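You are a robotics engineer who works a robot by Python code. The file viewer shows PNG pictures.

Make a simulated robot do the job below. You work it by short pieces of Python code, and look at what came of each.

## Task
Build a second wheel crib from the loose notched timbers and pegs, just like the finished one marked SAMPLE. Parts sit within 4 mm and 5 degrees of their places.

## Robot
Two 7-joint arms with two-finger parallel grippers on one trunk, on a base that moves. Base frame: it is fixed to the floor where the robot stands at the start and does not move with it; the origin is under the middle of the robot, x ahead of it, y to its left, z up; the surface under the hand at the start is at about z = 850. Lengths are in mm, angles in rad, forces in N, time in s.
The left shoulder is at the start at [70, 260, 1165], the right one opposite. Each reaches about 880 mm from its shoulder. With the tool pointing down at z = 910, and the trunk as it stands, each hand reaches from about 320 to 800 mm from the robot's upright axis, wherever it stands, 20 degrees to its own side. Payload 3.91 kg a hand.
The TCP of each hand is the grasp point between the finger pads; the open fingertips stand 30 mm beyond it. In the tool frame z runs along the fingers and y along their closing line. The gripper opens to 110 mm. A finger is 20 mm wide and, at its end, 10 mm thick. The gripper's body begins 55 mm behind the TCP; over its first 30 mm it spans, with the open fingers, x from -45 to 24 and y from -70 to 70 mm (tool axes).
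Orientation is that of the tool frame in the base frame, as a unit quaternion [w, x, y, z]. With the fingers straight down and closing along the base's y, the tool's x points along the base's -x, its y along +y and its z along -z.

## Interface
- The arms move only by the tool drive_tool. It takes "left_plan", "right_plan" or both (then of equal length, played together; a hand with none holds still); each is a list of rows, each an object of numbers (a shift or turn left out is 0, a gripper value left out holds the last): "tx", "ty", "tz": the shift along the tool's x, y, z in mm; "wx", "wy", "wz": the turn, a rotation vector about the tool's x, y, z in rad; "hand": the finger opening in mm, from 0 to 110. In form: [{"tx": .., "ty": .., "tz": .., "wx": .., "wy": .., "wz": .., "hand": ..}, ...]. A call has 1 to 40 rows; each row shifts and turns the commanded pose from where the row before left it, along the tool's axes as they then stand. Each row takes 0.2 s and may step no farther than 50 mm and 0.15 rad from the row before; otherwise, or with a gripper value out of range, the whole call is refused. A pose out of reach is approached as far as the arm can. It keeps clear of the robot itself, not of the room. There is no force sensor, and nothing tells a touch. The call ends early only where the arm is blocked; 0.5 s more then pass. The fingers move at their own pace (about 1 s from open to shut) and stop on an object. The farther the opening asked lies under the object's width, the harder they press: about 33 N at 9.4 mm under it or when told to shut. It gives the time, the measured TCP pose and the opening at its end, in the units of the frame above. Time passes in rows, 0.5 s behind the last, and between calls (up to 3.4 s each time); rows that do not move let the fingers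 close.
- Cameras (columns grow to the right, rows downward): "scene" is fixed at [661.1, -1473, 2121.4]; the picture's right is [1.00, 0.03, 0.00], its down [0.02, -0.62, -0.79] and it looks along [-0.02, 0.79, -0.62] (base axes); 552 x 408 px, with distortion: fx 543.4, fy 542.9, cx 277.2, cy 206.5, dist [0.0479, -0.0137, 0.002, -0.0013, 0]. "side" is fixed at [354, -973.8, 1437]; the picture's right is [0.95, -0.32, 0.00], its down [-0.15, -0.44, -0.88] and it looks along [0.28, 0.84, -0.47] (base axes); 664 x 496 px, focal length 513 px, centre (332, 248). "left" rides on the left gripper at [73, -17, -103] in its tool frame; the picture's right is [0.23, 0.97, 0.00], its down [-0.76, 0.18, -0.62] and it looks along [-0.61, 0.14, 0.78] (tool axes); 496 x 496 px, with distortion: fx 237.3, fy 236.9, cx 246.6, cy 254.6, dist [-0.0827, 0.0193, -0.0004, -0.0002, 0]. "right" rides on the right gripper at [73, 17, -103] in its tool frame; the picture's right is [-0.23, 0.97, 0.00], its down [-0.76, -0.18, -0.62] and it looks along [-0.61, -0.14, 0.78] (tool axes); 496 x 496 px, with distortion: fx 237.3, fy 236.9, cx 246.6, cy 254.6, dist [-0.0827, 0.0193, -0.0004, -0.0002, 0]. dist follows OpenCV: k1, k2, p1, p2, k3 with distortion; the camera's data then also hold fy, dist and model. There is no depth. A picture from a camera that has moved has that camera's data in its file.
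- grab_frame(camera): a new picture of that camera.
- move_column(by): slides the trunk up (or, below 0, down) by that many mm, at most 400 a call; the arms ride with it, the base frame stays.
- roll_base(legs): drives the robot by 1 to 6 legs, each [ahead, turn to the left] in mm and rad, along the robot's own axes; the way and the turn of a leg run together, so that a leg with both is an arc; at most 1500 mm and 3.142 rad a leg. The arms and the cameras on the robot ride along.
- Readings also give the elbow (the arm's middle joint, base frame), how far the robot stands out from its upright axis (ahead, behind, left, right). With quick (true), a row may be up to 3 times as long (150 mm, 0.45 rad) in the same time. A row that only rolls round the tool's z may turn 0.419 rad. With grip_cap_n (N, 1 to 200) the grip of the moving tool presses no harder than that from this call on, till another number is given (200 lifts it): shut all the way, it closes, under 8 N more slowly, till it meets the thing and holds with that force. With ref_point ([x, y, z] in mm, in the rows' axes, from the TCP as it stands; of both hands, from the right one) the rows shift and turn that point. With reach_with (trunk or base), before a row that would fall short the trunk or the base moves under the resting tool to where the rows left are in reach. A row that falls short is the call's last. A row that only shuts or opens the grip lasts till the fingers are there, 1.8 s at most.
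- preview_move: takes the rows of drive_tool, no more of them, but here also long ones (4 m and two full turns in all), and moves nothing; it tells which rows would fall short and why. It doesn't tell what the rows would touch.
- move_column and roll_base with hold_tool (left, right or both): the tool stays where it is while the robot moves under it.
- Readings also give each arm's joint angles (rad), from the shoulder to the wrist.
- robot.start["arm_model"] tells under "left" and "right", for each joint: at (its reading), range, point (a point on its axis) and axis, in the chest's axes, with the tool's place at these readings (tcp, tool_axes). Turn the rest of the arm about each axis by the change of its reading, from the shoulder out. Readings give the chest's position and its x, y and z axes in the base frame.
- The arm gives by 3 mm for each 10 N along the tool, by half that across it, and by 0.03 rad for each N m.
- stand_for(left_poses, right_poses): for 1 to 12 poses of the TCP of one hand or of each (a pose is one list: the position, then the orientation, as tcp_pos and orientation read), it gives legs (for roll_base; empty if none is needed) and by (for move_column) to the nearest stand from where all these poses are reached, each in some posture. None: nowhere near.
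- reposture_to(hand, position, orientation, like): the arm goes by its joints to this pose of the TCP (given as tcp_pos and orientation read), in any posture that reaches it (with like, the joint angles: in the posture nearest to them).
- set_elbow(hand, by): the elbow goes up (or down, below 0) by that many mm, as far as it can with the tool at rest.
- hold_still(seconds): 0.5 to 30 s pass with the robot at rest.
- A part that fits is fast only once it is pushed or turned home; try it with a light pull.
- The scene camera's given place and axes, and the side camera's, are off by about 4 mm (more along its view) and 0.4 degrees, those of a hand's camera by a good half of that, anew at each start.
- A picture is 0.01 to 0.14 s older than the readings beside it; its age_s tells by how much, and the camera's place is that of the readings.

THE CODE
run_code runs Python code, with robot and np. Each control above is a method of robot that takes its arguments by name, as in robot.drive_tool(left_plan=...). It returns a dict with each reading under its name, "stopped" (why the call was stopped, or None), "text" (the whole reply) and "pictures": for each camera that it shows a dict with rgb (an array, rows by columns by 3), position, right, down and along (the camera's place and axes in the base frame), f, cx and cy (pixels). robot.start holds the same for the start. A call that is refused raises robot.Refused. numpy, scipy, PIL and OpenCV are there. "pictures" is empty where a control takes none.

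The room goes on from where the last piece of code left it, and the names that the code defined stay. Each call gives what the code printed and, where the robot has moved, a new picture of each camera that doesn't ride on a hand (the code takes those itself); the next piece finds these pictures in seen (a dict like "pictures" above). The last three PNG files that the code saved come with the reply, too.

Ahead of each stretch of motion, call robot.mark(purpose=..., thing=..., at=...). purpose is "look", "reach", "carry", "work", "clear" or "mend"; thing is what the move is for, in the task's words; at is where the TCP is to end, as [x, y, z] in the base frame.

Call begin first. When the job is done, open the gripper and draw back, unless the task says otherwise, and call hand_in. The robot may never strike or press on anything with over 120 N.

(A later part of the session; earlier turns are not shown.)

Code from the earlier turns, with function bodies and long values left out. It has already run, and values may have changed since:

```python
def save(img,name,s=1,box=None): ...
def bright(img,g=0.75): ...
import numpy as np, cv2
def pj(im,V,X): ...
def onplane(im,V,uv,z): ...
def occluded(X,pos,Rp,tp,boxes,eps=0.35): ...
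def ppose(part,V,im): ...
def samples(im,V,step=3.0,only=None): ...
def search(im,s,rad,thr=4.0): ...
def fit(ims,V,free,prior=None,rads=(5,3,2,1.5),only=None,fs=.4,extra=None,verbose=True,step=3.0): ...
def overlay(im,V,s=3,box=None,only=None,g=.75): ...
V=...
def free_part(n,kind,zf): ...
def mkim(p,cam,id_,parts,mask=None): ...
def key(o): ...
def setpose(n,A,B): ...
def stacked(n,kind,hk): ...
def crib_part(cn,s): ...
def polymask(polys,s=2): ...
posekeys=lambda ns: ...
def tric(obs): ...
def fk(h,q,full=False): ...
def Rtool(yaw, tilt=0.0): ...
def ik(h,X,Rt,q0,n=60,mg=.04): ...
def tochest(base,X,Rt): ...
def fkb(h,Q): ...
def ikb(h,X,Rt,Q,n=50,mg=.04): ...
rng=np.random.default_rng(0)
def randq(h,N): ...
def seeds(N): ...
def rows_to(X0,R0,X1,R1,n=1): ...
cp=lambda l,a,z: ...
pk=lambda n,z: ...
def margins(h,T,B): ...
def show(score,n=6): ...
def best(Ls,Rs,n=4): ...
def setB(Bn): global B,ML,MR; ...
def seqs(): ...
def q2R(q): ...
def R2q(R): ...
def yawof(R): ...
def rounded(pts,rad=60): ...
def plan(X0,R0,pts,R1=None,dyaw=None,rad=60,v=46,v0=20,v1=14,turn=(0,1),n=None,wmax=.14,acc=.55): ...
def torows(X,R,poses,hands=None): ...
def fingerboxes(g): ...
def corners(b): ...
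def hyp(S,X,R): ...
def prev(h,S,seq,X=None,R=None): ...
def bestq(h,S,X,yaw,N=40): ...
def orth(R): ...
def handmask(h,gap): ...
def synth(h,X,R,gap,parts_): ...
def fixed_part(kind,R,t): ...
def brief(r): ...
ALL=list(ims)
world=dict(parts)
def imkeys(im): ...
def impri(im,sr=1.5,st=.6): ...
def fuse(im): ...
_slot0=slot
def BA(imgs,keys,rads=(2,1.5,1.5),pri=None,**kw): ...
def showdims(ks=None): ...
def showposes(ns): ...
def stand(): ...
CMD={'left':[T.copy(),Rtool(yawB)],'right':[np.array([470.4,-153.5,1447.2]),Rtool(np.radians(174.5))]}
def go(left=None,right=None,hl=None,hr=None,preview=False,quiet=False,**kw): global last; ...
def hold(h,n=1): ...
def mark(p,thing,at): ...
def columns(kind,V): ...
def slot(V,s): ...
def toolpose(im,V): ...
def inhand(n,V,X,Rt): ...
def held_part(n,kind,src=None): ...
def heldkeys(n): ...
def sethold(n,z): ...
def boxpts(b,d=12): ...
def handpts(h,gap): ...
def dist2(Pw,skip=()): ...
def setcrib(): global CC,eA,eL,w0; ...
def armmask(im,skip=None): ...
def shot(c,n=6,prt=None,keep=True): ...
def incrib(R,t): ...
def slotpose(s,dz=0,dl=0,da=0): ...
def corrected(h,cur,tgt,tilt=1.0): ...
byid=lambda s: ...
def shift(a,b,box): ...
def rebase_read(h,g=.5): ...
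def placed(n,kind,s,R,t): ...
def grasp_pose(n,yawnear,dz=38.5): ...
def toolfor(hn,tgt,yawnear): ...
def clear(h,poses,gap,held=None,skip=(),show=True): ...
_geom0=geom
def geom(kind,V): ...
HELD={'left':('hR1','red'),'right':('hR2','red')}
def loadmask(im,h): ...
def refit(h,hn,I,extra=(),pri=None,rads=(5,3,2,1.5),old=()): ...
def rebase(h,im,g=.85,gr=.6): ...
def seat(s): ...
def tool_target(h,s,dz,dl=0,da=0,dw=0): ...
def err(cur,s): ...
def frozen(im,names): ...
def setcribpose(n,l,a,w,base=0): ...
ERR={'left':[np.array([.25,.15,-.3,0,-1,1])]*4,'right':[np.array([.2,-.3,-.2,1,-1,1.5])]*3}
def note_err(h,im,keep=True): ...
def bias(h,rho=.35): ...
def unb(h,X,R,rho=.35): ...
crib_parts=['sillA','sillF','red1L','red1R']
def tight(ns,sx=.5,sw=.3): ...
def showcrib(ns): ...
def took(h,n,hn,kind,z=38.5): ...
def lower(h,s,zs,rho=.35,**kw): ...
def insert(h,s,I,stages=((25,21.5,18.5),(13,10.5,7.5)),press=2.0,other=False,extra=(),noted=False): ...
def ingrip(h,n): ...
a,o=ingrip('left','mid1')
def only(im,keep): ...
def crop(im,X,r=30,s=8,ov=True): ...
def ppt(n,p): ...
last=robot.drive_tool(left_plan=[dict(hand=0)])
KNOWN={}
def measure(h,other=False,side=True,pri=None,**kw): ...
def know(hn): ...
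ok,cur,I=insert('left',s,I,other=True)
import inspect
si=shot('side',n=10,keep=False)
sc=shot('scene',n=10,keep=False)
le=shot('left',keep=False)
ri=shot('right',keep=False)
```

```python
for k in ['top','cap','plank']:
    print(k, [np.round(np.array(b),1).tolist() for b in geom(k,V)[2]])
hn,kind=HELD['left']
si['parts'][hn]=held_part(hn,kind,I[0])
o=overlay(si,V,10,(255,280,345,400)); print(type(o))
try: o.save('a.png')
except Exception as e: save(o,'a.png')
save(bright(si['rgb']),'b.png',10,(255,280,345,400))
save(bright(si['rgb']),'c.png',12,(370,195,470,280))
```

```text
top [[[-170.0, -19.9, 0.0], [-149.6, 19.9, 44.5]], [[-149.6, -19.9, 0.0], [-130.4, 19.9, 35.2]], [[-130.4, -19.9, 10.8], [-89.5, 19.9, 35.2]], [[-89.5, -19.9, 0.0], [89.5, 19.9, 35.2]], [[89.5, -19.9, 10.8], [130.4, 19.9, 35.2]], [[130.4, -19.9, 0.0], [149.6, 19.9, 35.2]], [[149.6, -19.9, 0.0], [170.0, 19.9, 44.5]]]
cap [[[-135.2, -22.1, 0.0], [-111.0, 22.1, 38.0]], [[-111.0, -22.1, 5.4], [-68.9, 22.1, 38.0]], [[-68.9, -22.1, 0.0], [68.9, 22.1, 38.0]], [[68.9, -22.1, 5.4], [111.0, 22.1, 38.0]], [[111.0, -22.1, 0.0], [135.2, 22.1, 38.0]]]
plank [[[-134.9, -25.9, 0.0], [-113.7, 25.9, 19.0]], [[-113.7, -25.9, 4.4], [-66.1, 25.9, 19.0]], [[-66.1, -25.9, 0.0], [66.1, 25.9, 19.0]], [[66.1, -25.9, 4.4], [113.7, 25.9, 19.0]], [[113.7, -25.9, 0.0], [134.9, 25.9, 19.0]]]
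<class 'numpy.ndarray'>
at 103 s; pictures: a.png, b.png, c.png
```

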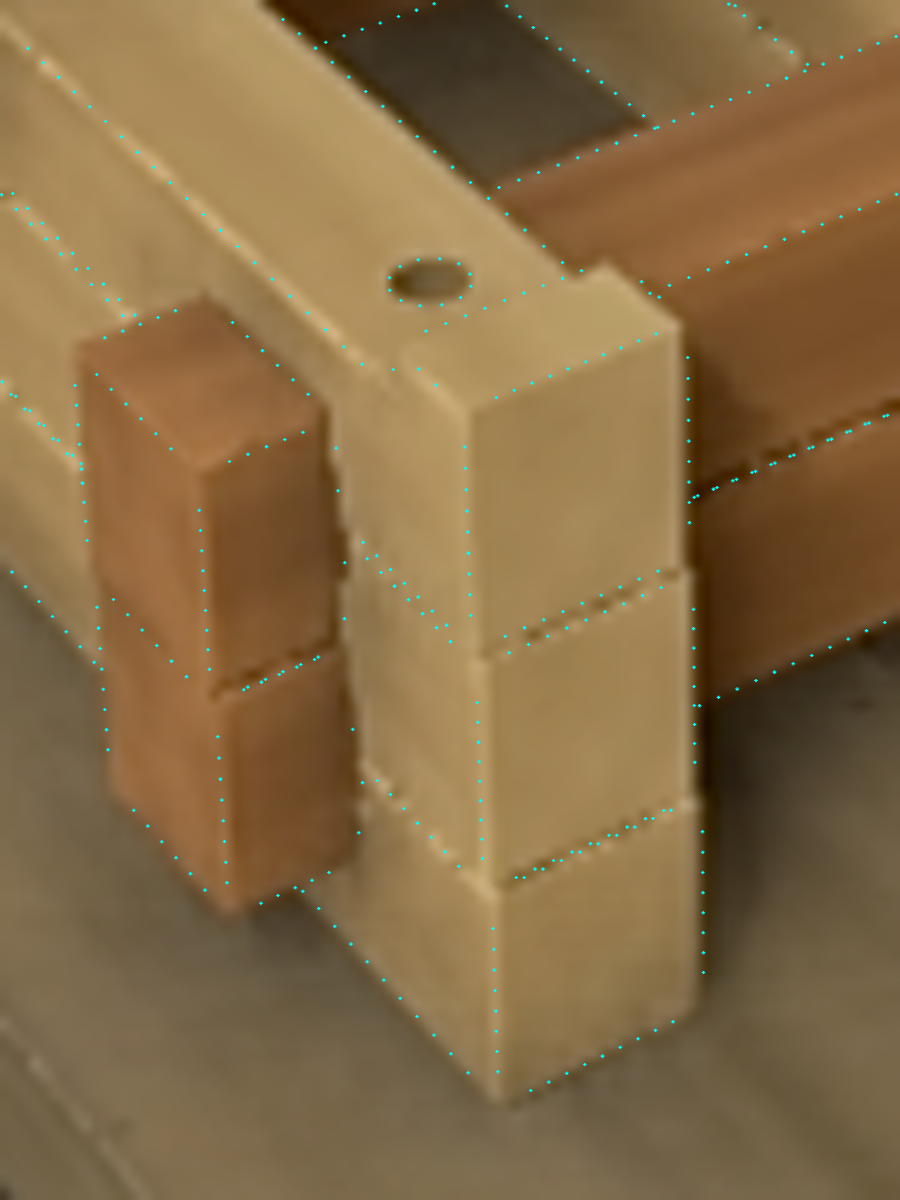

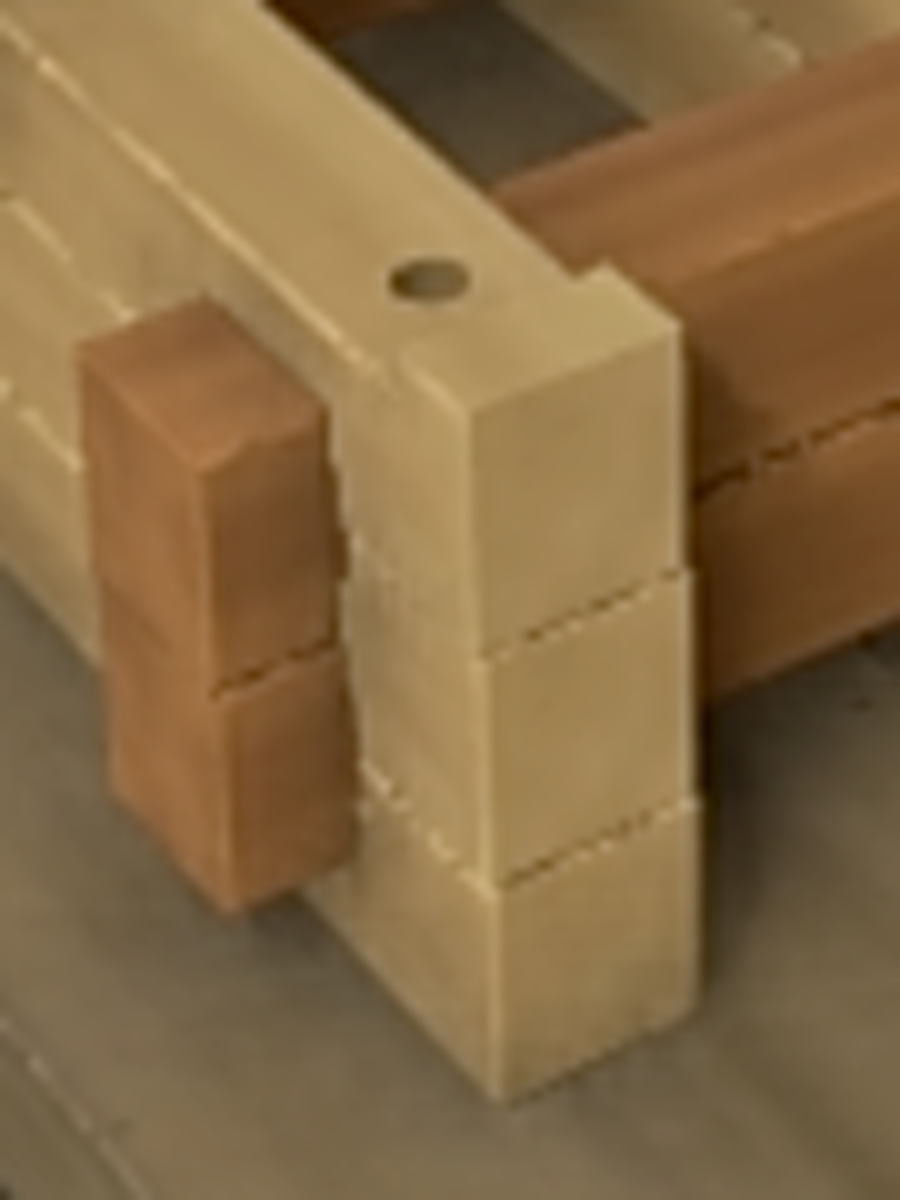

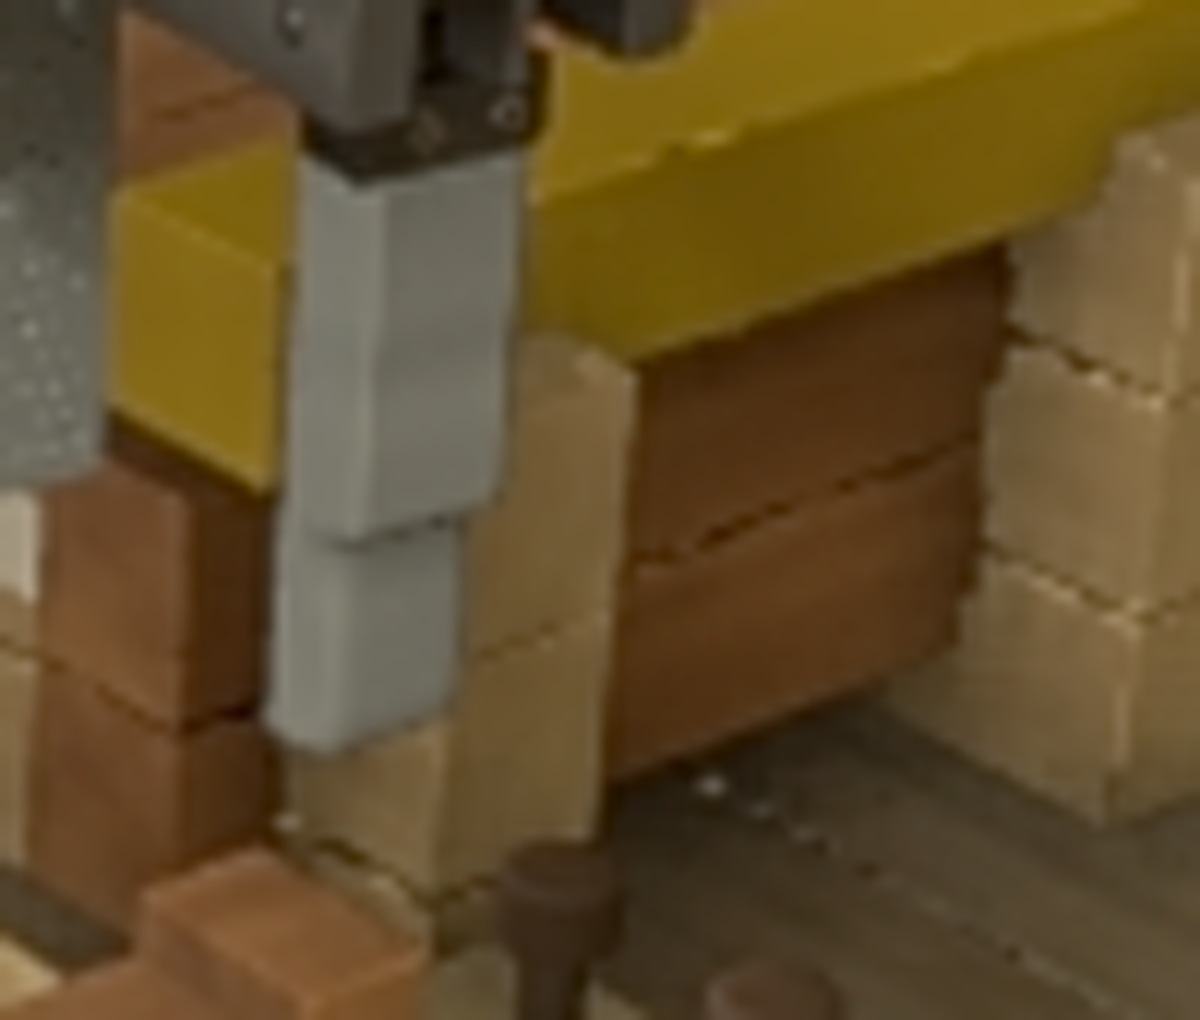

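```python
V['zT']=0.
def slot(V,s):
    w,t=_slot0(V,s); z=t[2]
    if s[0]=='cap': z+=V['Dc']+V['zc']
    if s[0]=='plank': z+=V['zp']
    if s[0]=='top': z+=V['zT']
    return w,(t[0],t[1],z)
Vb=dict(V)
imgs=[byid(i) for i in ['si0','sc0','le0','ri0','le1','ri2','ri112','si113','le114','ri115','si118','le116','ri117'] if any(im['id']==i for im in ALL)]
print([ (im['id'],len(im['parts'])) for im in imgs])
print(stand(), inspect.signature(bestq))
print(last['text'])
```

```text
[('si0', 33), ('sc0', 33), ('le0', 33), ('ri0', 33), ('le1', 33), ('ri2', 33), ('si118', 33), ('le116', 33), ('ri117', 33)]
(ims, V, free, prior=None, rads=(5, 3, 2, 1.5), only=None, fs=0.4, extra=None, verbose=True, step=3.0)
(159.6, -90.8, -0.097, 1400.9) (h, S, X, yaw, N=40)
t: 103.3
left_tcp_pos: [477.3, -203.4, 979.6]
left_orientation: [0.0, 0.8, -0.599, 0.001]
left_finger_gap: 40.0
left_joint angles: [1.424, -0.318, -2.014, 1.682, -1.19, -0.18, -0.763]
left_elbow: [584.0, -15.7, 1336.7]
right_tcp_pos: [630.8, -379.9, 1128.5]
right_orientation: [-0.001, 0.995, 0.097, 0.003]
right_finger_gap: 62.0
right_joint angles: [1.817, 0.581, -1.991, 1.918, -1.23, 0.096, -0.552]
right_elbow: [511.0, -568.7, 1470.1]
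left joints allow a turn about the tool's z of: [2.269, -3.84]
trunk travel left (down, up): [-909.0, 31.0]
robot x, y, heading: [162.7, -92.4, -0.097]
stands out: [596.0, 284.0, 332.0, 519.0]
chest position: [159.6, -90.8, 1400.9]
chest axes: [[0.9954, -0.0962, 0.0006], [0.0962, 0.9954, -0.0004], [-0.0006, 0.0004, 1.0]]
at 103 s; pictures: none, as the robot has not moved
```

```python
imgs=[byid(i) for i in ['si0','sc0','le0','ri0','le1','ri2','ri7','si8','ri10','ri13','ri94','ri99','ri105','ri108','ri117','si118','le116']]
V['zT']=1.5
ks=['zT','zc','zp','Dr']
pr={'zT':(1.5,3),'zc':(V['zc'],2),'zp':(V['zp'],2),'Dr':(V['Dr'],1)}
BA(imgs,ks,pri=pr,rads=(2,1.5,1.5))
print({k:round(V[k],2) for k in ks})
for s in [('top',1),('cap',1),('plank',1)]: print(s,slot(V,s))
```

```text
fit: [('si0', 2035, 0.25), ('sc0', 1219, 0.17), ('le0', 1469, 0.26), ('ri0', 872, 0.28), ('le1', 1695, 0.23), ('ri2', 1158, 0.25), ('ri7', 831, 0.17), ('si8', 1497, 0.24), ('ri10', 826, 0.16), ('ri13', 834, 0.16), ('ri94', 702, 0.13), ('ri99', 624, 0.17), ('ri105', 1003, 0.21), ('ri108', 940, 0.23), ('ri117', 921, 0.25), ('si118', 1326, 0.24), ('le116', 747, 0.26)]
{'zT': np.float64(0.33), 'zc': np.float64(-1.77), 'zp': np.float64(-1.75), 'Dr': np.float64(8.99)}
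('top', 1) (0, (0, np.float64(89.91788559912207), np.float64(90.46290412374626)))
('cap', 1) (1.5707963267948966, (np.float64(127.26561411305389), 0, np.float64(123.73330543257853)))
('plank', 1) (1.5707963267948966, (np.float64(26.366081839796276), 0, np.float64(123.75957523830338)))
at 103 s; pictures: none, as the robot has not moved
```

```python
V['zT']=0.
o=overlay(byid('si0'),V,12,(385,195,485,280)); save(o,'a.png')
o=overlay(ri,V,2); save(o,'b.png')
o=overlay(byid('ri2'),V,2); save(o,'c.png')
```

```text
at 103 s; pictures: a.png, b.png, c.png
```

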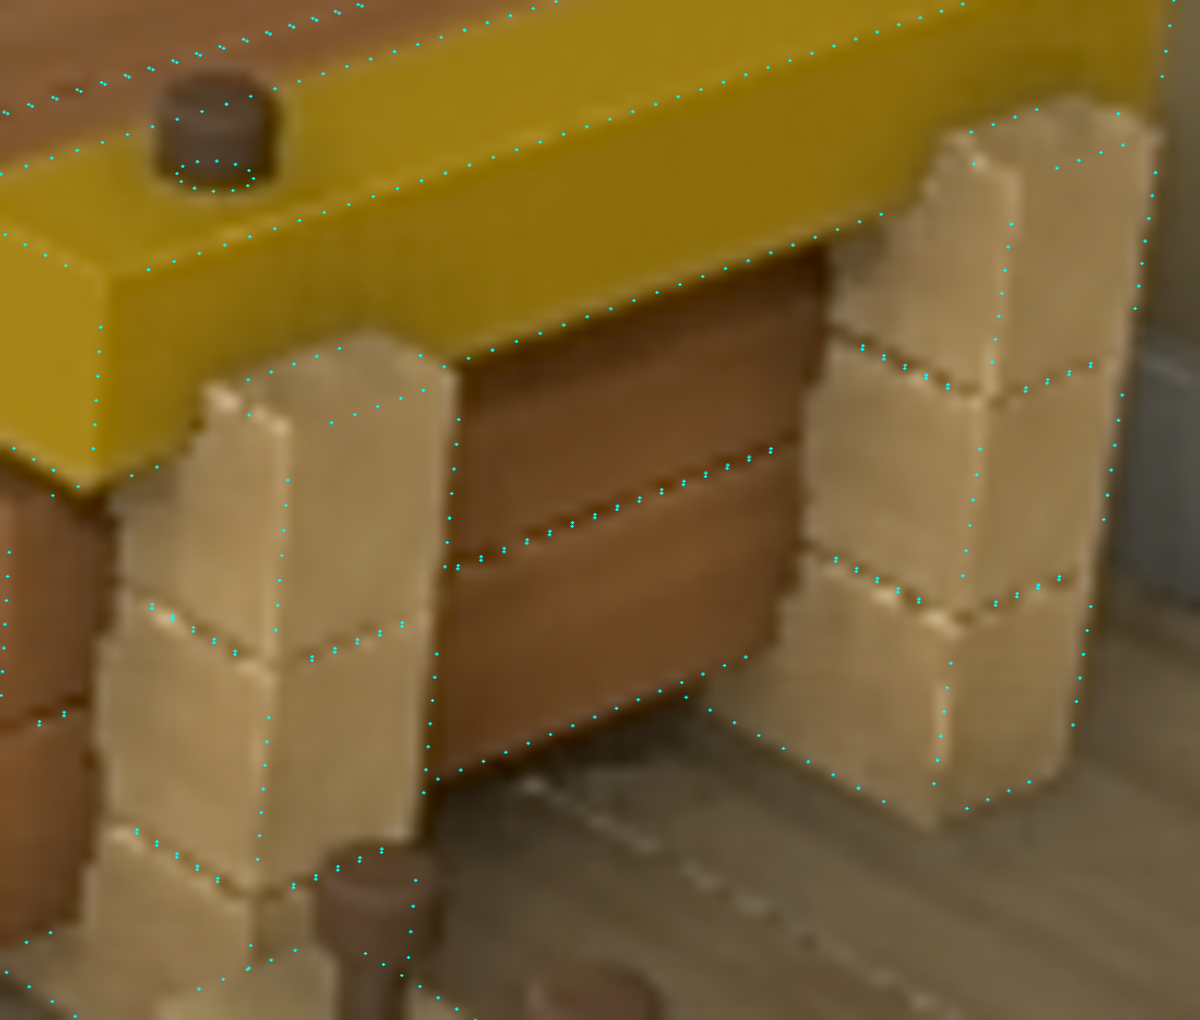

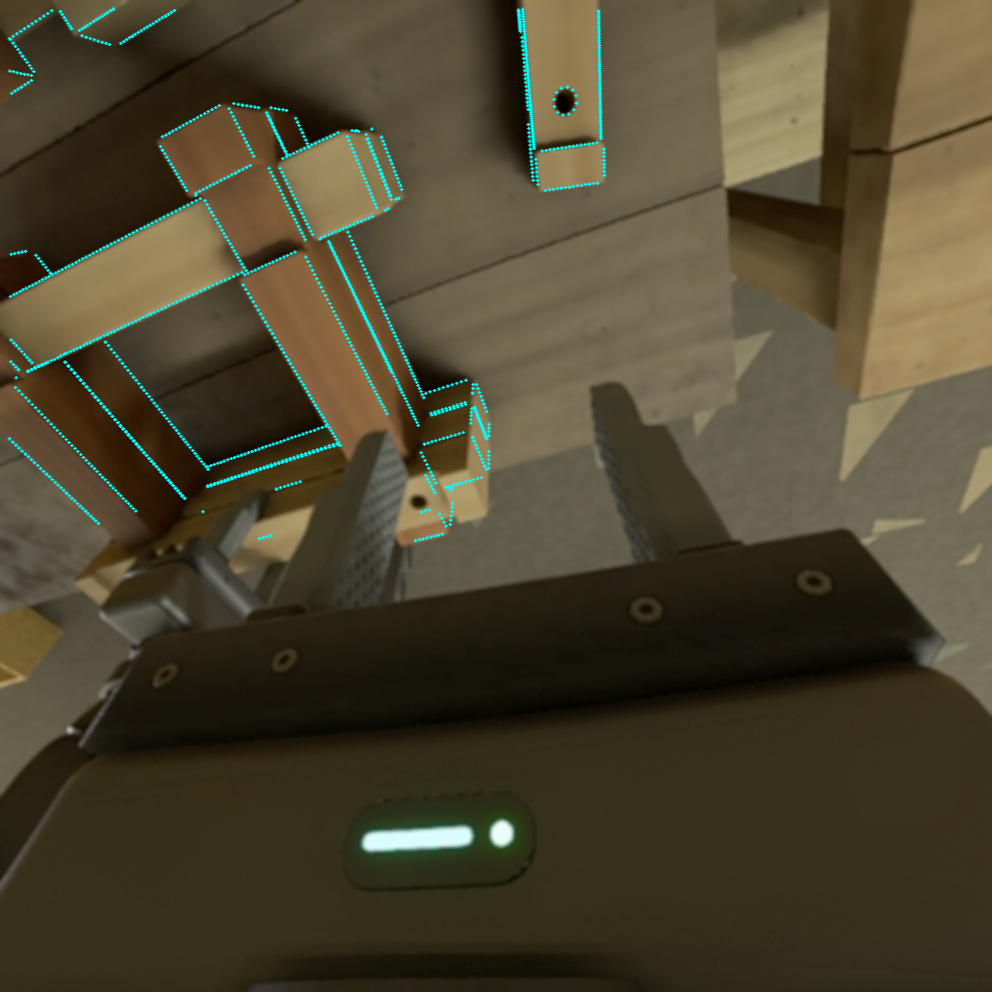

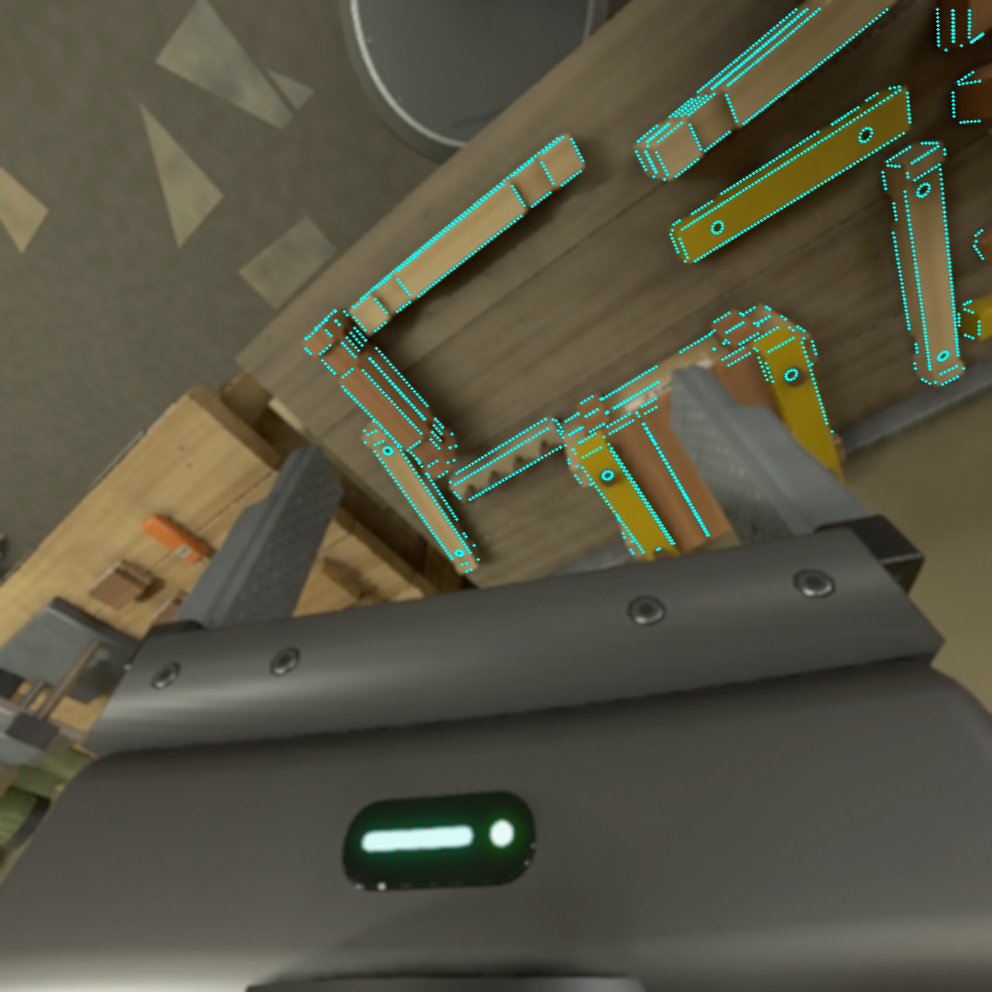

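```python
V['zT']=1.9; V['Dr']=9.0
for s in [('top',1),('cap',1),('plank',1)]: print(s,slot(V,s))
S=stand()
def Sz(z,hd=None,xy=None):
    return ((S[0],S[1]) if xy is None else tuple(xy))+(S[2] if hd is None else np.radians(hd),z)
Xg,Rg=grasp_pose('topA',6,38)
for z in (1400,1350,1320,1290):
    print(z,'topA',bestq('right',Sz(z),Xg,6.2),'\n   far',bestq('right',Sz(z),cp(0,90,980),-73.3),'\n   obs',bestq('left',Sz(z),cp(-215,5,1130),22.5))
```

```text
('top', 1) (0, (0, np.float64(89.91788559912207), np.float64(92.03570657000182)))
('cap', 1) (1.5707963267948966, (np.float64(127.26561411305389), 0, np.float64(123.71962052403975)))
('plank', 1) (1.5707963267948966, (np.float64(26.366081839796276), 0, np.float64(123.7458903297646)))
1400 topA None 
   far (0.3, array([ 1.45, -0.03, -1.97,  1.39, -1.16, -0.05,  1.04]), array([ 443., -221.,  -59.])) 
   obs (0.05, array([ 2.18,  0.05, -2.49,  2.46, -0.56, -0.14,  0.95]), array([395., 260., 196.]))
1350 topA None 
   far (0.3, array([ 1.57, -0.02, -1.98,  1.5 , -1.16,  0.03,  1.13]), array([ 448., -225.,  -11.])) 
   obs (0, array([ 2.07,  0.3 , -2.01,  2.51, -1.03,  0.07,  1.04]), array([401., 346., 165.]))
1320 topA None 
   far (0.3, array([ 1.65, -0.01, -1.98,  1.55, -1.16,  0.08,  1.17]), array([ 448., -226.,   16.])) 
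   obs (0, array([ 2.47,  0.08, -2.48,  2.5 , -0.45,  0.11,  0.95]), array([324., 270., 282.]))
1290 topA (0.3, array([ 1.11, -0.05,  0.02,  0.33,  0.27, -1.44,  2.7 ]), array([ 422., -243., -141.])) 
   far (0.3, array([ 1.72, -0.01, -1.97,  1.59, -1.16,  0.14,  1.21]), array([ 446., -228.,   43.])) 
   obs (0, array([ 2.37,  0.29, -2.13,  2.5 , -0.81,  0.25,  1.01]), array([341., 343., 253.]))
at 103 s; pictures: none, as the robot has not moved
```

```python
for z in (1290,1270,1250,1230,1200):
    print(z,'topA',bestq('right',Sz(z),Xg,6.2),'\n   far',bestq('right',Sz(z),cp(0,90,1040),-73.3))
for dz in (110,130,150,170):
    ps=plan(*CMD['right'],[Xg+[0,0,dz+110],Xg+[0,0,dz]],Rg)
    print(dz,len(ps),go(right=ps,preview=True)[:330])
```

```text
1290 topA (0.3, array([ 1.11, -0.05,  0.02,  0.33,  0.27, -1.44,  2.7 ]), array([ 422., -243., -141.])) 
   far (0.3, array([ 1.86, -0.  , -1.96,  1.64, -1.16,  0.26,  1.25]), array([ 436., -231.,   96.]))
1270 topA (0.3, array([ 1.07, -0.04, -0.02,  0.48,  0.28, -1.55,  2.7 ]), array([ 416., -244., -155.])) 
   far (0.3, array([ 1.91, -0.  , -1.97,  1.66, -1.15,  0.31,  1.26]), array([ 430., -231.,  115.]))
1250 topA (0.3, array([ 1.06, -0.04, -0.04,  0.57,  0.29, -1.63,  2.7 ]), array([ 414., -245., -159.])) 
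   far (0.3, array([ 1.95,  0.  , -1.95,  1.66, -1.16,  0.34,  1.26]), array([ 426., -233.,  129.]))
1230 topA (0.3, array([ 1.06, -0.03, -0.06,  0.64,  0.29, -1.7 ,  2.7 ]), array([ 414., -247., -159.])) 
   far (0.3, array([ 1.99,  0.01, -1.94,  1.66, -1.16,  0.39,  1.27]), array([ 420., -234.,  145.]))
1200 topA (0.3, array([ 1.15, -0.06, -0.13,  0.52,  0.73, -1.71,  2.33]), array([ 427., -232., -125.])) 
   far (0.3, array([ 2.06,  0.01, -1.94,  1.66, -1.16,  0.46,  1.26]), array([ 409., -234.,  168.]))
110 9 right hand would fall short: row 6, 7, 8 (row 6: joint 3 at its end (1 is at the shoulder); short by 3.0 mm and 0.0 rad; another posture of the arm reaches the last pose; with reach_with the robot looks for a place from which the rows are in reach)
130 9 right hand would fall short: row 7 (row 7: joint 3 at its end (1 is at the shoulder); short by 40.0 mm and 0.017 rad; another posture of the arm reaches the last pose; with reach_with the robot looks for a place from which the rows are in reach)
150 9 right hand would fall short: row 7, 9 (row 7: joint 3 at its end (1 is at the shoulder); short by 37.0 mm and 0.017 rad; another posture of the arm reaches the last pose; with reach_with the robot looks for a place from which the rows are in reach)
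170 9 right hand would fall short: row 7 (row 7: joint 3 at its end (1 is at the shoulder); short by 30.0 mm and 0.017 rad; another posture of the arm reaches the last pose; with reach_with the robot looks for a place from which the rows are in reach)
at 103 s; pictures: scene, side
```

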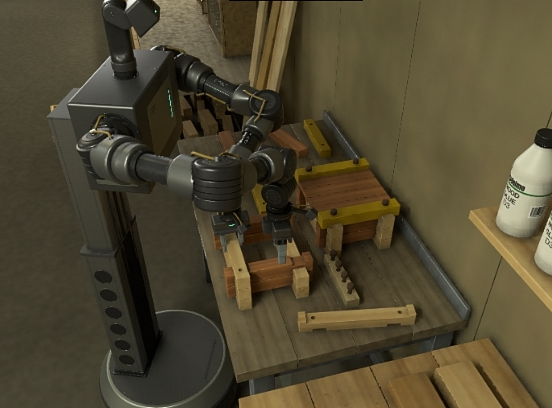

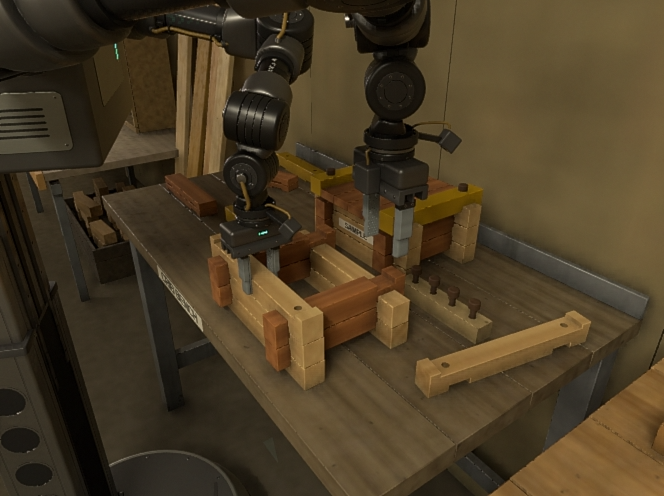

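```python
am=robot.start['arm_model']
import types
import time
def famq(h,x,yaw=0,N=12,mgs=(0,.1,.2,.3)):
    r=Rtool(yaw); sd=np.array([1.5,0.1,-1.9,1.5,-1.1,0,0])+rng.normal(0,1,(N,7))*[.4,.3,.3,.5,.2,.3,1.5]
    Q,e,pt=ikb(h,np.array(x,float),r,sd,n=30,mg=0.); b=-1; q=None
    for mg in mgs:
        Q,e,pt=ikb(h,np.array(x,float),r,Q,n=15,mg=mg); ok=(e<3e-3)&(Q[:,2]<-.9)
        if not ok.any(): break
        Q=Q[ok]; b=mg; q=Q[0]
    return b,q
t0=time.time()
ys=np.arange(-250,901,75); xs=np.arange(825,-76,-75)
for dz in (-520,-400,-300):
    print('dz',dz,'   y:',' '.join('%4d'%y for y in ys))
    for x in xs:
        print('   x %4d    '%x,' '.join('%4s'%({-1:'.',0:'0',.1:'1',.2:'2',.3:'3'}[famq('left',[x,y,dz],np.arctan2(y-260,x-70),N=6)[0]]) if np.hypot(x-70,y-260)<760 else '   .' for y in ys))
    print(time.time()-t0)
```

```text
dz -520    y: -250 -175 -100  -25   50  125  200  275  350  425  500  575  650  725  800  875
   x  825        .    .    .    .    .    .    .    .    .    .    .    .    .    .    .    .
   x  750        .    .    .    .    .    .    .    .    .    .    .    .    .    .    .    .
   x  675        .    .    .    .    .    .    .    .    .    .    .    .    .    .    .    .
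   x  600        .    .    .    .    1    3    3    3    3    3    2    .    .    .    .    .
   x  525        .    .    .    2    3    3    3    3    3    3    3    3    0    .    .    .
   x  450        .    .    0    2    3    3    3    3    3    3    3    3    3    1    .    .
   x  375        .    .    1    2    3    3    3    3    3    3    3    3    3    3    .    .
   x  300        .    0    1    2    3    3    3    3    3    3    3    3    3    3    3    .
   x  225        .    0    0    1    2    3    3    3    3    3    3    3    3    3    3    .
   x  150        .    1    .    0    1    1    1    2    2    3    3    3    3    3    3    .
   x   75        .    1    .    .    .    0    .    1    2    3    3    3    3    3    3    .
   x    0        .    1    1    1    1    .    .    .    2    3    3    3    3    3    3    .
   x  -75        .    1    1    1    0    .    0    0    .    3    3    3    3    3    3    .
11.547410249710083
dz -400    y: -250 -175 -100  -25   50  125  200  275  350  425  500  575  650  725  800  875
   x  825        .    .    .    .    .    .    .    .    .    .    .    .    .    .    .    .
   x  750        .    .    .    .    .    .    .    .    .    .    .    .    .    .    .    .
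   x  675        .    .    .    .    .    1    3    3    3    0    .    .    .    .    .    .
   x  600        .    .    .    0    3    3    3    3    3    3    3    3    .    .    .    .
   x  525        .    .    0    2    3    3    3    3    3    3    3    3    3    .    .    .
   x  450        .    .    1    2    3    3    3    3    3    3    3    3    3    3    .    .
   x  375        .    .    1    2    3    3    3    3    3    3    3    3    3    3    3    .
   x  300        .    .    0    1    3    2    1    1    1    2    3    3    3    3    3    0
   x  225        .    .    .    0    1    0    .    .    .    0    2    3    3    3    3    3
   x  150        .    .    .    .    .    .    .    .    .    .    1    3    3    3    3    3
   x   75        .    .    .    .    .    .    .    .    .    .    1    3    3    3    3    3
   x    0        .    .    .    .    .    .    .    .    .    .    1    3    3    3    3    .
   x  -75        .    .    .    .    .    .    .    .    .    0    .    3    3    3    3    .
21.28922939300537
dz -300    y: -250 -175 -100  -25   50  125  200  275  350  425  500  575  650  725  800  875
   x  825        .    .    .    .    .    .    .    .    .    .    .    .    .    .    .    .
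   x  750        .    .    .    .    .    .    .    .    .    .    .    .    .    .    .    .
   x  675        .    .    .    .    0    3    3    3    3    2    .    .    .    .    .    .
   x  600        .    .    .    1    3    3    3    3    3    3    3    2    .    .    .    .
   x  525        .    .    0    2    3    3    3    3    3    3    3    3    2    .    .    .
   x  450        .    .    1    3    3    3    3    3    3    3    2    2    2    2    .    .
   x  375        .    .    1    2    3    2    1    1    1    2    2    1    1    1    2    .
   x  300        .    .    0    2    1    0    .    .    .    0    0    1    1    0    1    .
   x  225        .    .    .    0    0    .    .    .    .    .    0    3    3    3    3    1
   x  150        .    .    .    .    .    .    .    .    .    .    .    2    3    3    3    1
   x   75        .    .    .    .    .    .    .    .    .    .    .    1    3    3    3    3
   x    0        .    .    .    .    .    .    .    .    .    .    .    2    3    3    3    3
   x  -75        .    .    .    .    .    .    .    .    .    .    0    2    3    3    3    3
30.280444860458374
at 103 s; pictures: none, as the robot has not moved
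```

```python
s=('top',-1); placed('topN','top',s,*cur); HELD['left']=None
print(crib_parts); crib_parts.append('topN')
XL=np.array([519,-164,1130.]); XR=np.array([740,-395,1085.])
XL0,RL0=CMD['left']
pl=plan(XL0,RL0,[XL0+[0,0,85],XL],Rtool(np.radians(-8)),rad=40,turn=(.3,1))
pr_=plan(*CMD['right'],[XR],Rtool(np.radians(6.2)),n=len(pl))
clear('left',pl,62); clear('right',pr_,62)
print(len(pl),len(pr_),go(left=pl,right=pr_,preview=True))
```

```text
['sillA', 'sillF', 'red1L', 'red1R', 'midF', 'midN', 'red2L', 'red2R']
clear left topN:11 topN:29 topN:44 topN:56 topN:68 topN:78 topN:88 topN:98 topN:109 topN:123
clear right topN:135 topN:138 red2R:137 red2R:134 red2R:131 red2R:130 red2R:129 midF:128 midF:126 midF:124
10 10 every row is in reach
at 103 s; pictures: scene, side
```

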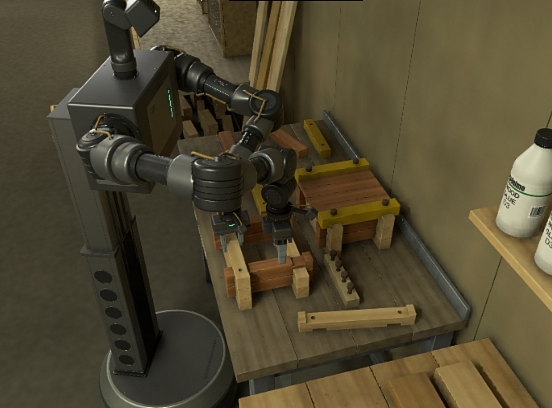

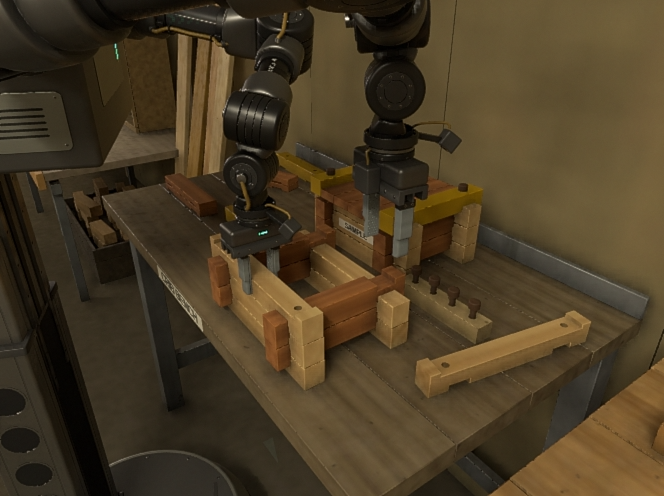

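```python
mark('clear','near top timber',XL)
last=robot.drive_tool(left_plan=[dict(hand=62)])
go(left=pl,right=pr_)
mark('reach','far top timber',XR)
last=robot.roll_base(legs=[[0,np.radians(30.6)]],hold_tool='right')
print(last['text'])
```

```text
t106.3 left n10 cmd [ 519. -164. 1130.] yaw -8.00 read-cmd [-1.8  1.8  1. ] [-0.  -0.   3.6] gap 61.9 chest 1400.6 [ 1.78 -0.15 -1.82  1.96 -1.23  0.09  0.48]
t106.3 right n10 cmd [ 740. -395. 1085.] yaw 6.20 read-cmd [ 1.4  0.3 -1.2] [1.8 4.1 5.9] gap 62.0 chest 1400.6 [ 1.7   0.4  -2.06  1.33 -1.17  0.22 -0.83]
t: 111.9
left_tcp_pos: [505.3, 28.0, 1130.4]
left_orientation: [0.0, 0.981, 0.196, -0.002]
left_finger_gap: 61.9
left_joint angles: [1.787, -0.147, -1.81, 1.955, -1.239, 0.101, 0.48]
left_elbow: [479.7, 251.6, 1466.8]
right_tcp_pos: [742.3, -393.9, 1085.1]
right_orientation: [0.0, 0.999, 0.054, 0.0]
right_finger_gap: 62.0
right_joint angles: [1.847, 1.307, -2.108, 1.904, -1.29, -0.021, -0.665]
right_elbow: [600.2, -570.0, 1415.3]
trunk travel left (down, up): [-908.0, 32.0]
robot x, y, heading: [161.2, -94.5, 0.442]
stands out: [509.0, 284.0, 324.0, 693.0]
chest position: [161.2, -91.5, 1399.1]
chest axes: [[0.905, 0.4253, -0.0001], [-0.4253, 0.905, 0.0002], [0.0002, -0.0002, 1.0]]
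at 112 s; pictures: scene, side
```

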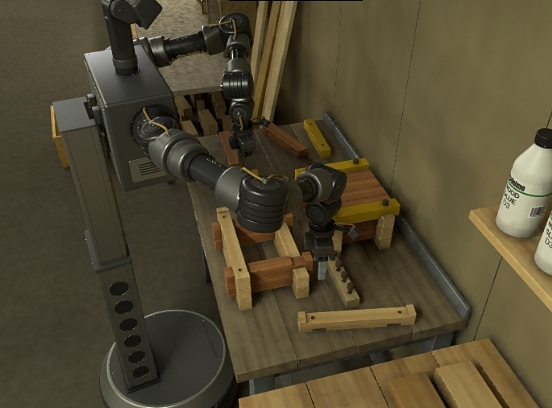

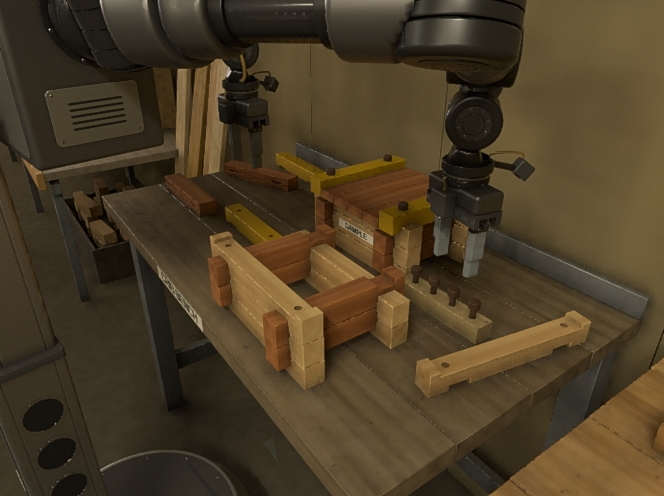

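```python
def fromread(h):
    R=q2R(last[h+'_orientation']); CMD[h]=[np.array(last[h+'_tcp_pos'],float),Rtool(yawof(R))]
def newbias(h,im):
    ERR[h].clear(); ERR[h].append(np.zeros(6)); e=note_err(h,im); print(h,'true-cmd',e.round(1))
fromread('left')
le=shot('left'); ri=shot('right'); si=shot('side')
BA([le,ri,si],posekeys(['topN','topA','blk']),pri=tight(['topN','topA','blk'],1.,.6),rads=(6,3,2,1.5))
showcrib(['topN']); showposes(['topA','blk'])
for im in(le,ri): print(im['id'],np.array([V[k] for k in imkeys(im)]).round(1))
newbias('left',le); newbias('right',ri)
save(overlay(le,V,2),'a.png'); save(overlay(ri,V,2),'b.png')
```

```text
fit: [('le123', 1100, 0.23), ('ri124', 1054, 0.22), ('si125', 1797, 0.25)]
topN [ -0.76 -90.98] yaw -3.7 | 
topA 854.9 -410.8 6.25 | blk 819.8 -249.6 -73.04 | 
le123 [-0.1  1.  -1.1 -0.3  0.  -0.6]
ri124 [0.1 1.1 0.5 0.8 0.  0.9]
left true-cmd [ 0.   0.   0.7 -0.7  2.7  2.3]
right true-cmd [ 1.3  0.5 -0.9  0.1 -0.7  1.3]
at 112 s; pictures: a.png, b.png
```

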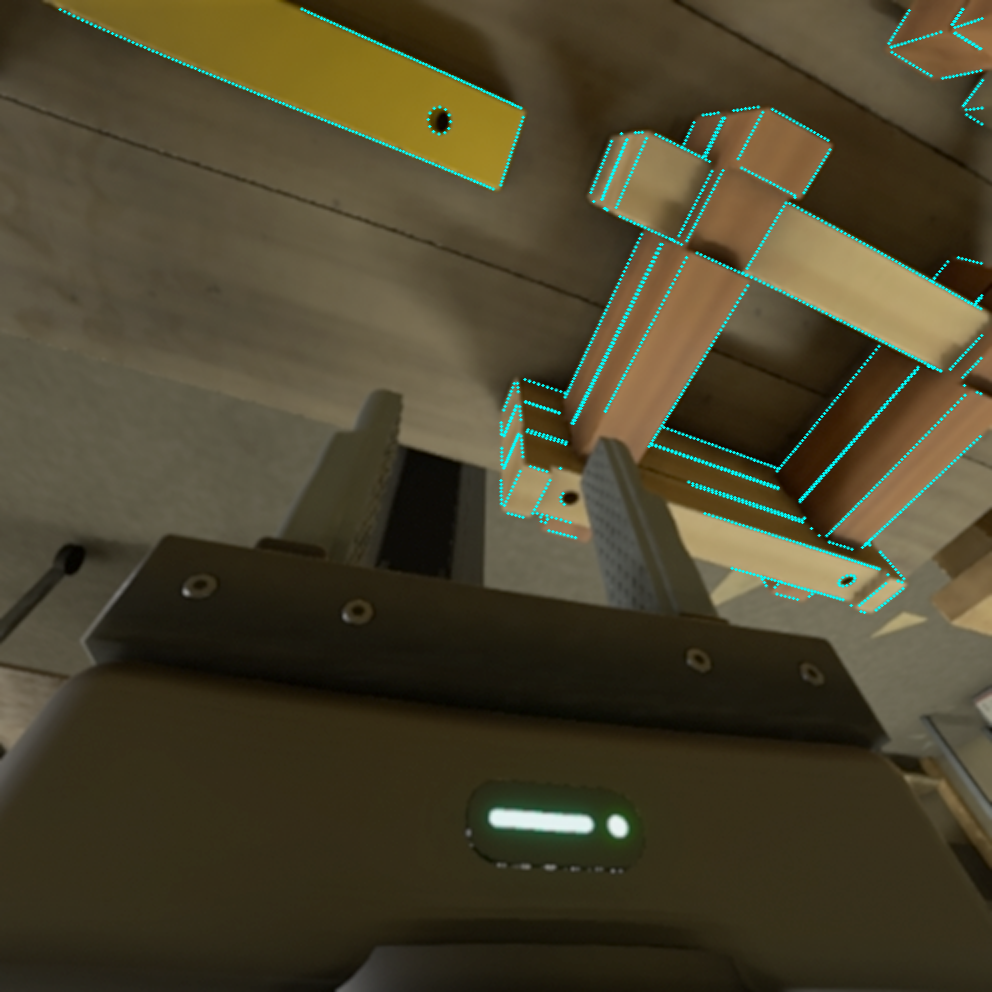

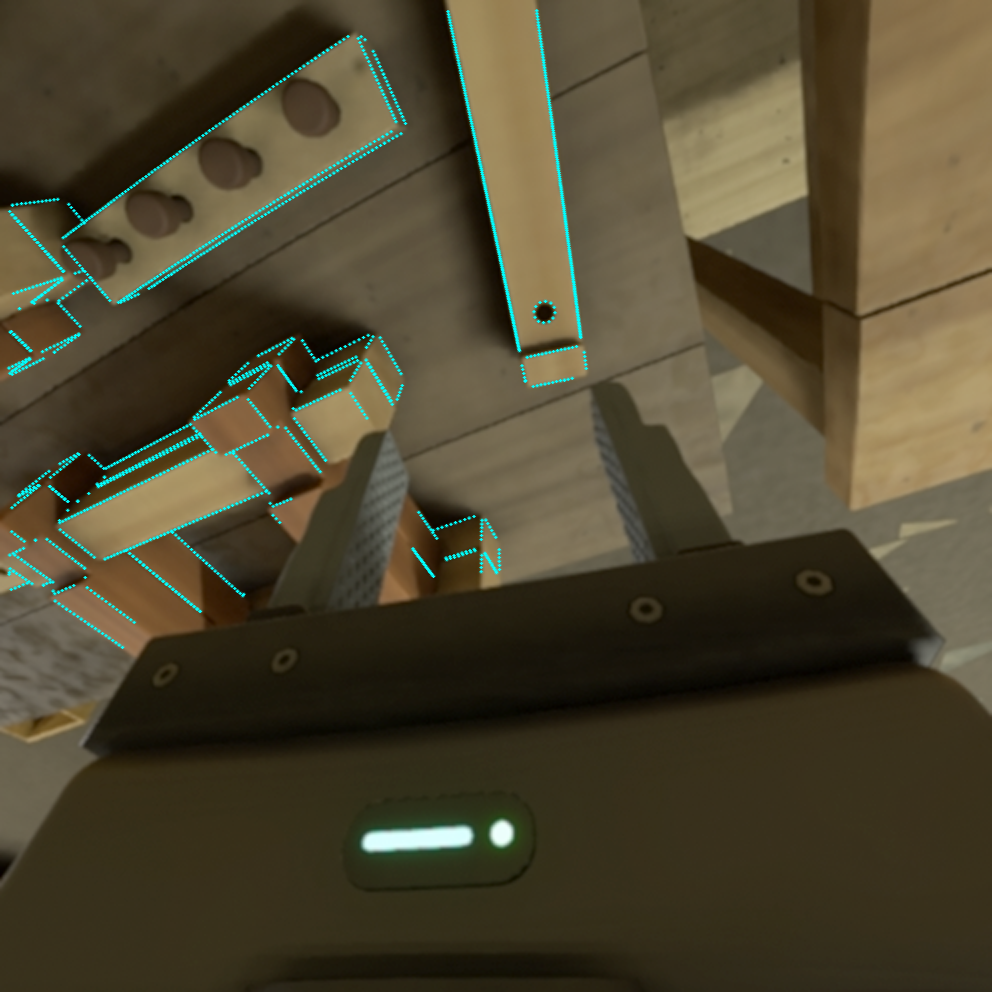

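```python
Xg,Rg=grasp_pose('topA',6,38); Xg,Rg=unb('right',Xg,Rg)
ps=plan(*CMD['right'],[Xg+[0,0,85],Xg],Rg,rad=50)
clear('right',ps,62)
mark('reach','far top timber',Xg)
go(right=ps)
a,o=ingrip('right','topA'); print(note_err('right',a).round(1)); save(overlay(a,V,2),'a.png')
```

```text
clear right midF:113 pegs:102 pegs:66 pegs:42 topA:22 topA:11 topA:11
t114.0 right n7 cmd [ 854.  -411.1  888.7] yaw 6.20 read-cmd [ 1.6  1.7 -1. ] [ 0.1 -0.5 -0.3] gap 62.0 chest 1399.1 [ 1.27  0.88 -2.13  0.97 -0.78  0.24 -1.  ]
fit: [('ri126', 311, 0.17)]
topA in tool [-0.42  0.84 36.1 ] yaw mrad -0.1
[ 1.2  1.3 -2.5  0.1 -1.2  1. ]
at 114 s; pictures: scene, side, a.png
```

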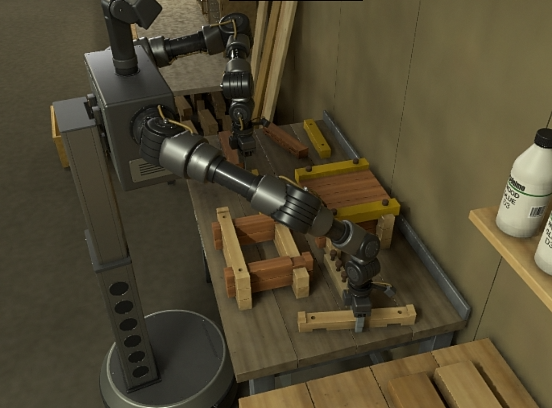

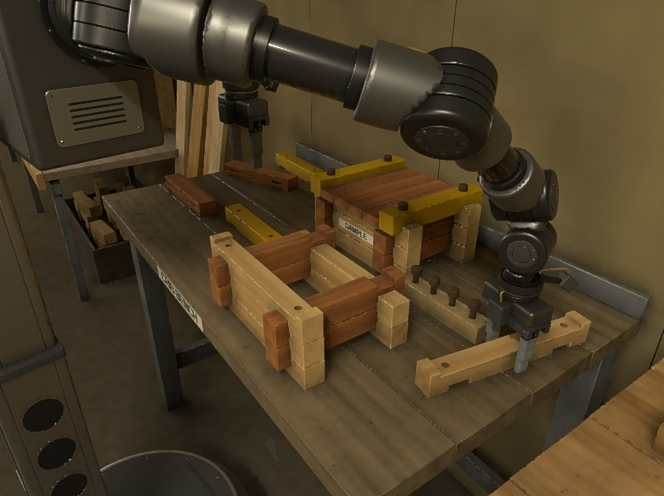

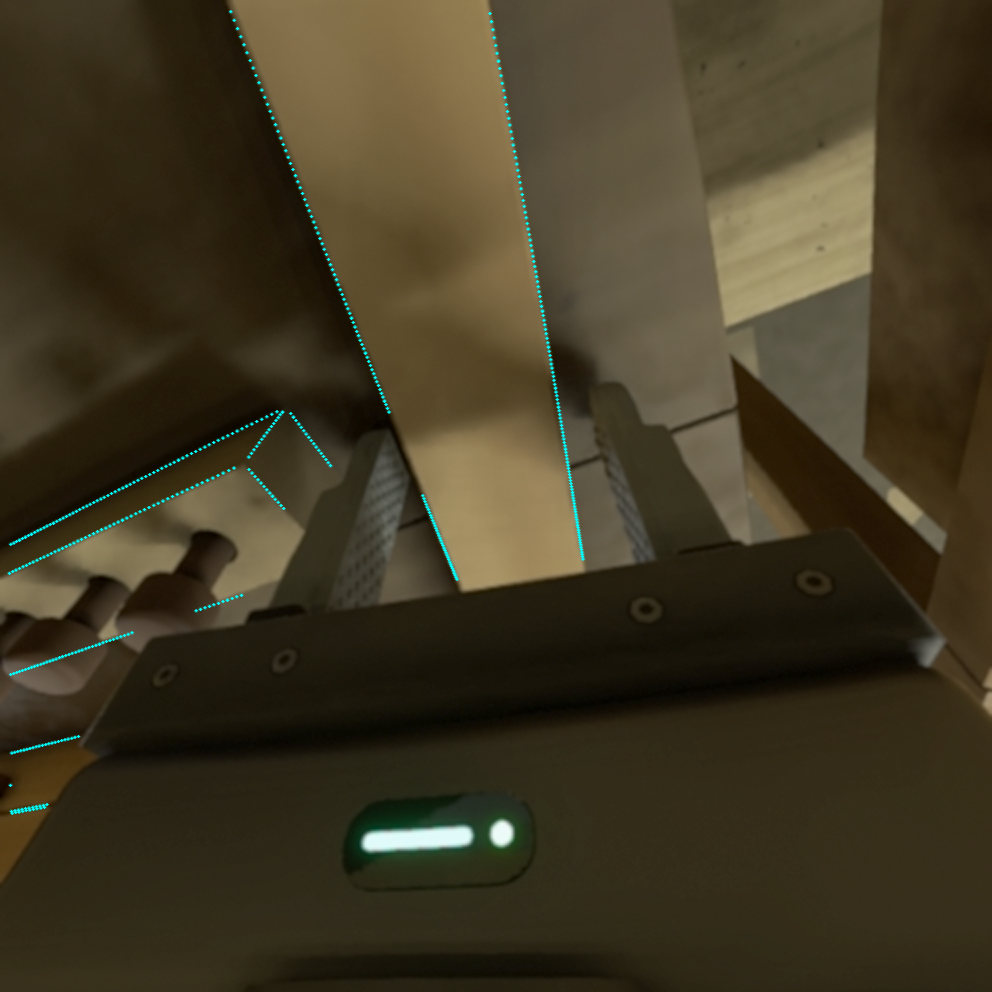

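```python
zc0=slot(V,('cap',1))[1][2]; zp0=slot(V,('plank',1))[1][2]
BA([a,ri,le,si,byid('ri117'),byid('le116')],['Dr','dHt']+posekeys(['topA','blk']),pri=dict(tight(['topA','blk'],1.,.6),Dr=(9,2),dHt=(.2,.7)),rads=(3,2,1.5))
print(V['Dr'],V['dHt'],[b for b in geom('top',V)[2]][3])
V['zc']+=zc0-slot(V,('cap',1))[1][2]; V['zp']+=zp0-slot(V,('plank',1))[1][2]
X,Rt=toolpose(a,V); R,t=world['topA']['pose'](V,None); o=Rt.T@(t-X); print(o)
mark('reach','far top timber',Xg)
last=robot.drive_tool(right_plan=[dict(hand=0)]); print(last['right_finger_gap'])
took('right','topA','hT2','top',o[2]); V['hT2_x']=o[0]; KNOWN['hT2']={'hT2_x':(o[0],.7)}
s=('top',1)
R,t,_=seat(s); Xh,Rh=toolfor('hT2',(R,t+[0,0,28]),-73); Xh,Rh=unb('right',Xh,Rh)
X0,R0=CMD['right']
ps=plan(X0,R0,[X0+[0,0,125],np.r_[Xh[:2]+[25,-40],1040],Xh],Rh,rad=45,turn=(.2,.9))
clear('right',ps,40,HELD['right']); print(len(ps),go(right=ps,preview=True))
```

```text
fit: [('ri126', 310, 0.16), ('ri124', 1053, 0.22), ('le123', 1098, 0.23), ('si125', 1800, 0.24), ('ri117', 925, 0.23), ('le116', 742, 0.26)]
8.876833372989086 -0.39667047871883493 [[-89.47 -19.88   0.  ]
 [ 89.47  19.88  35.48]]
[-0.35  0.82 36.19]
39.7
clear right blk:28 pegs:46 pegs:62 midF:51 red2R:28 red2R:24 red2R:26 red2R:29 red2R:31 red2R:33 red2R:36 red2R:38 red2R:32 red2L:19 red2L:9
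15 every row is in reach
at 116 s; pictures: scene, side
```

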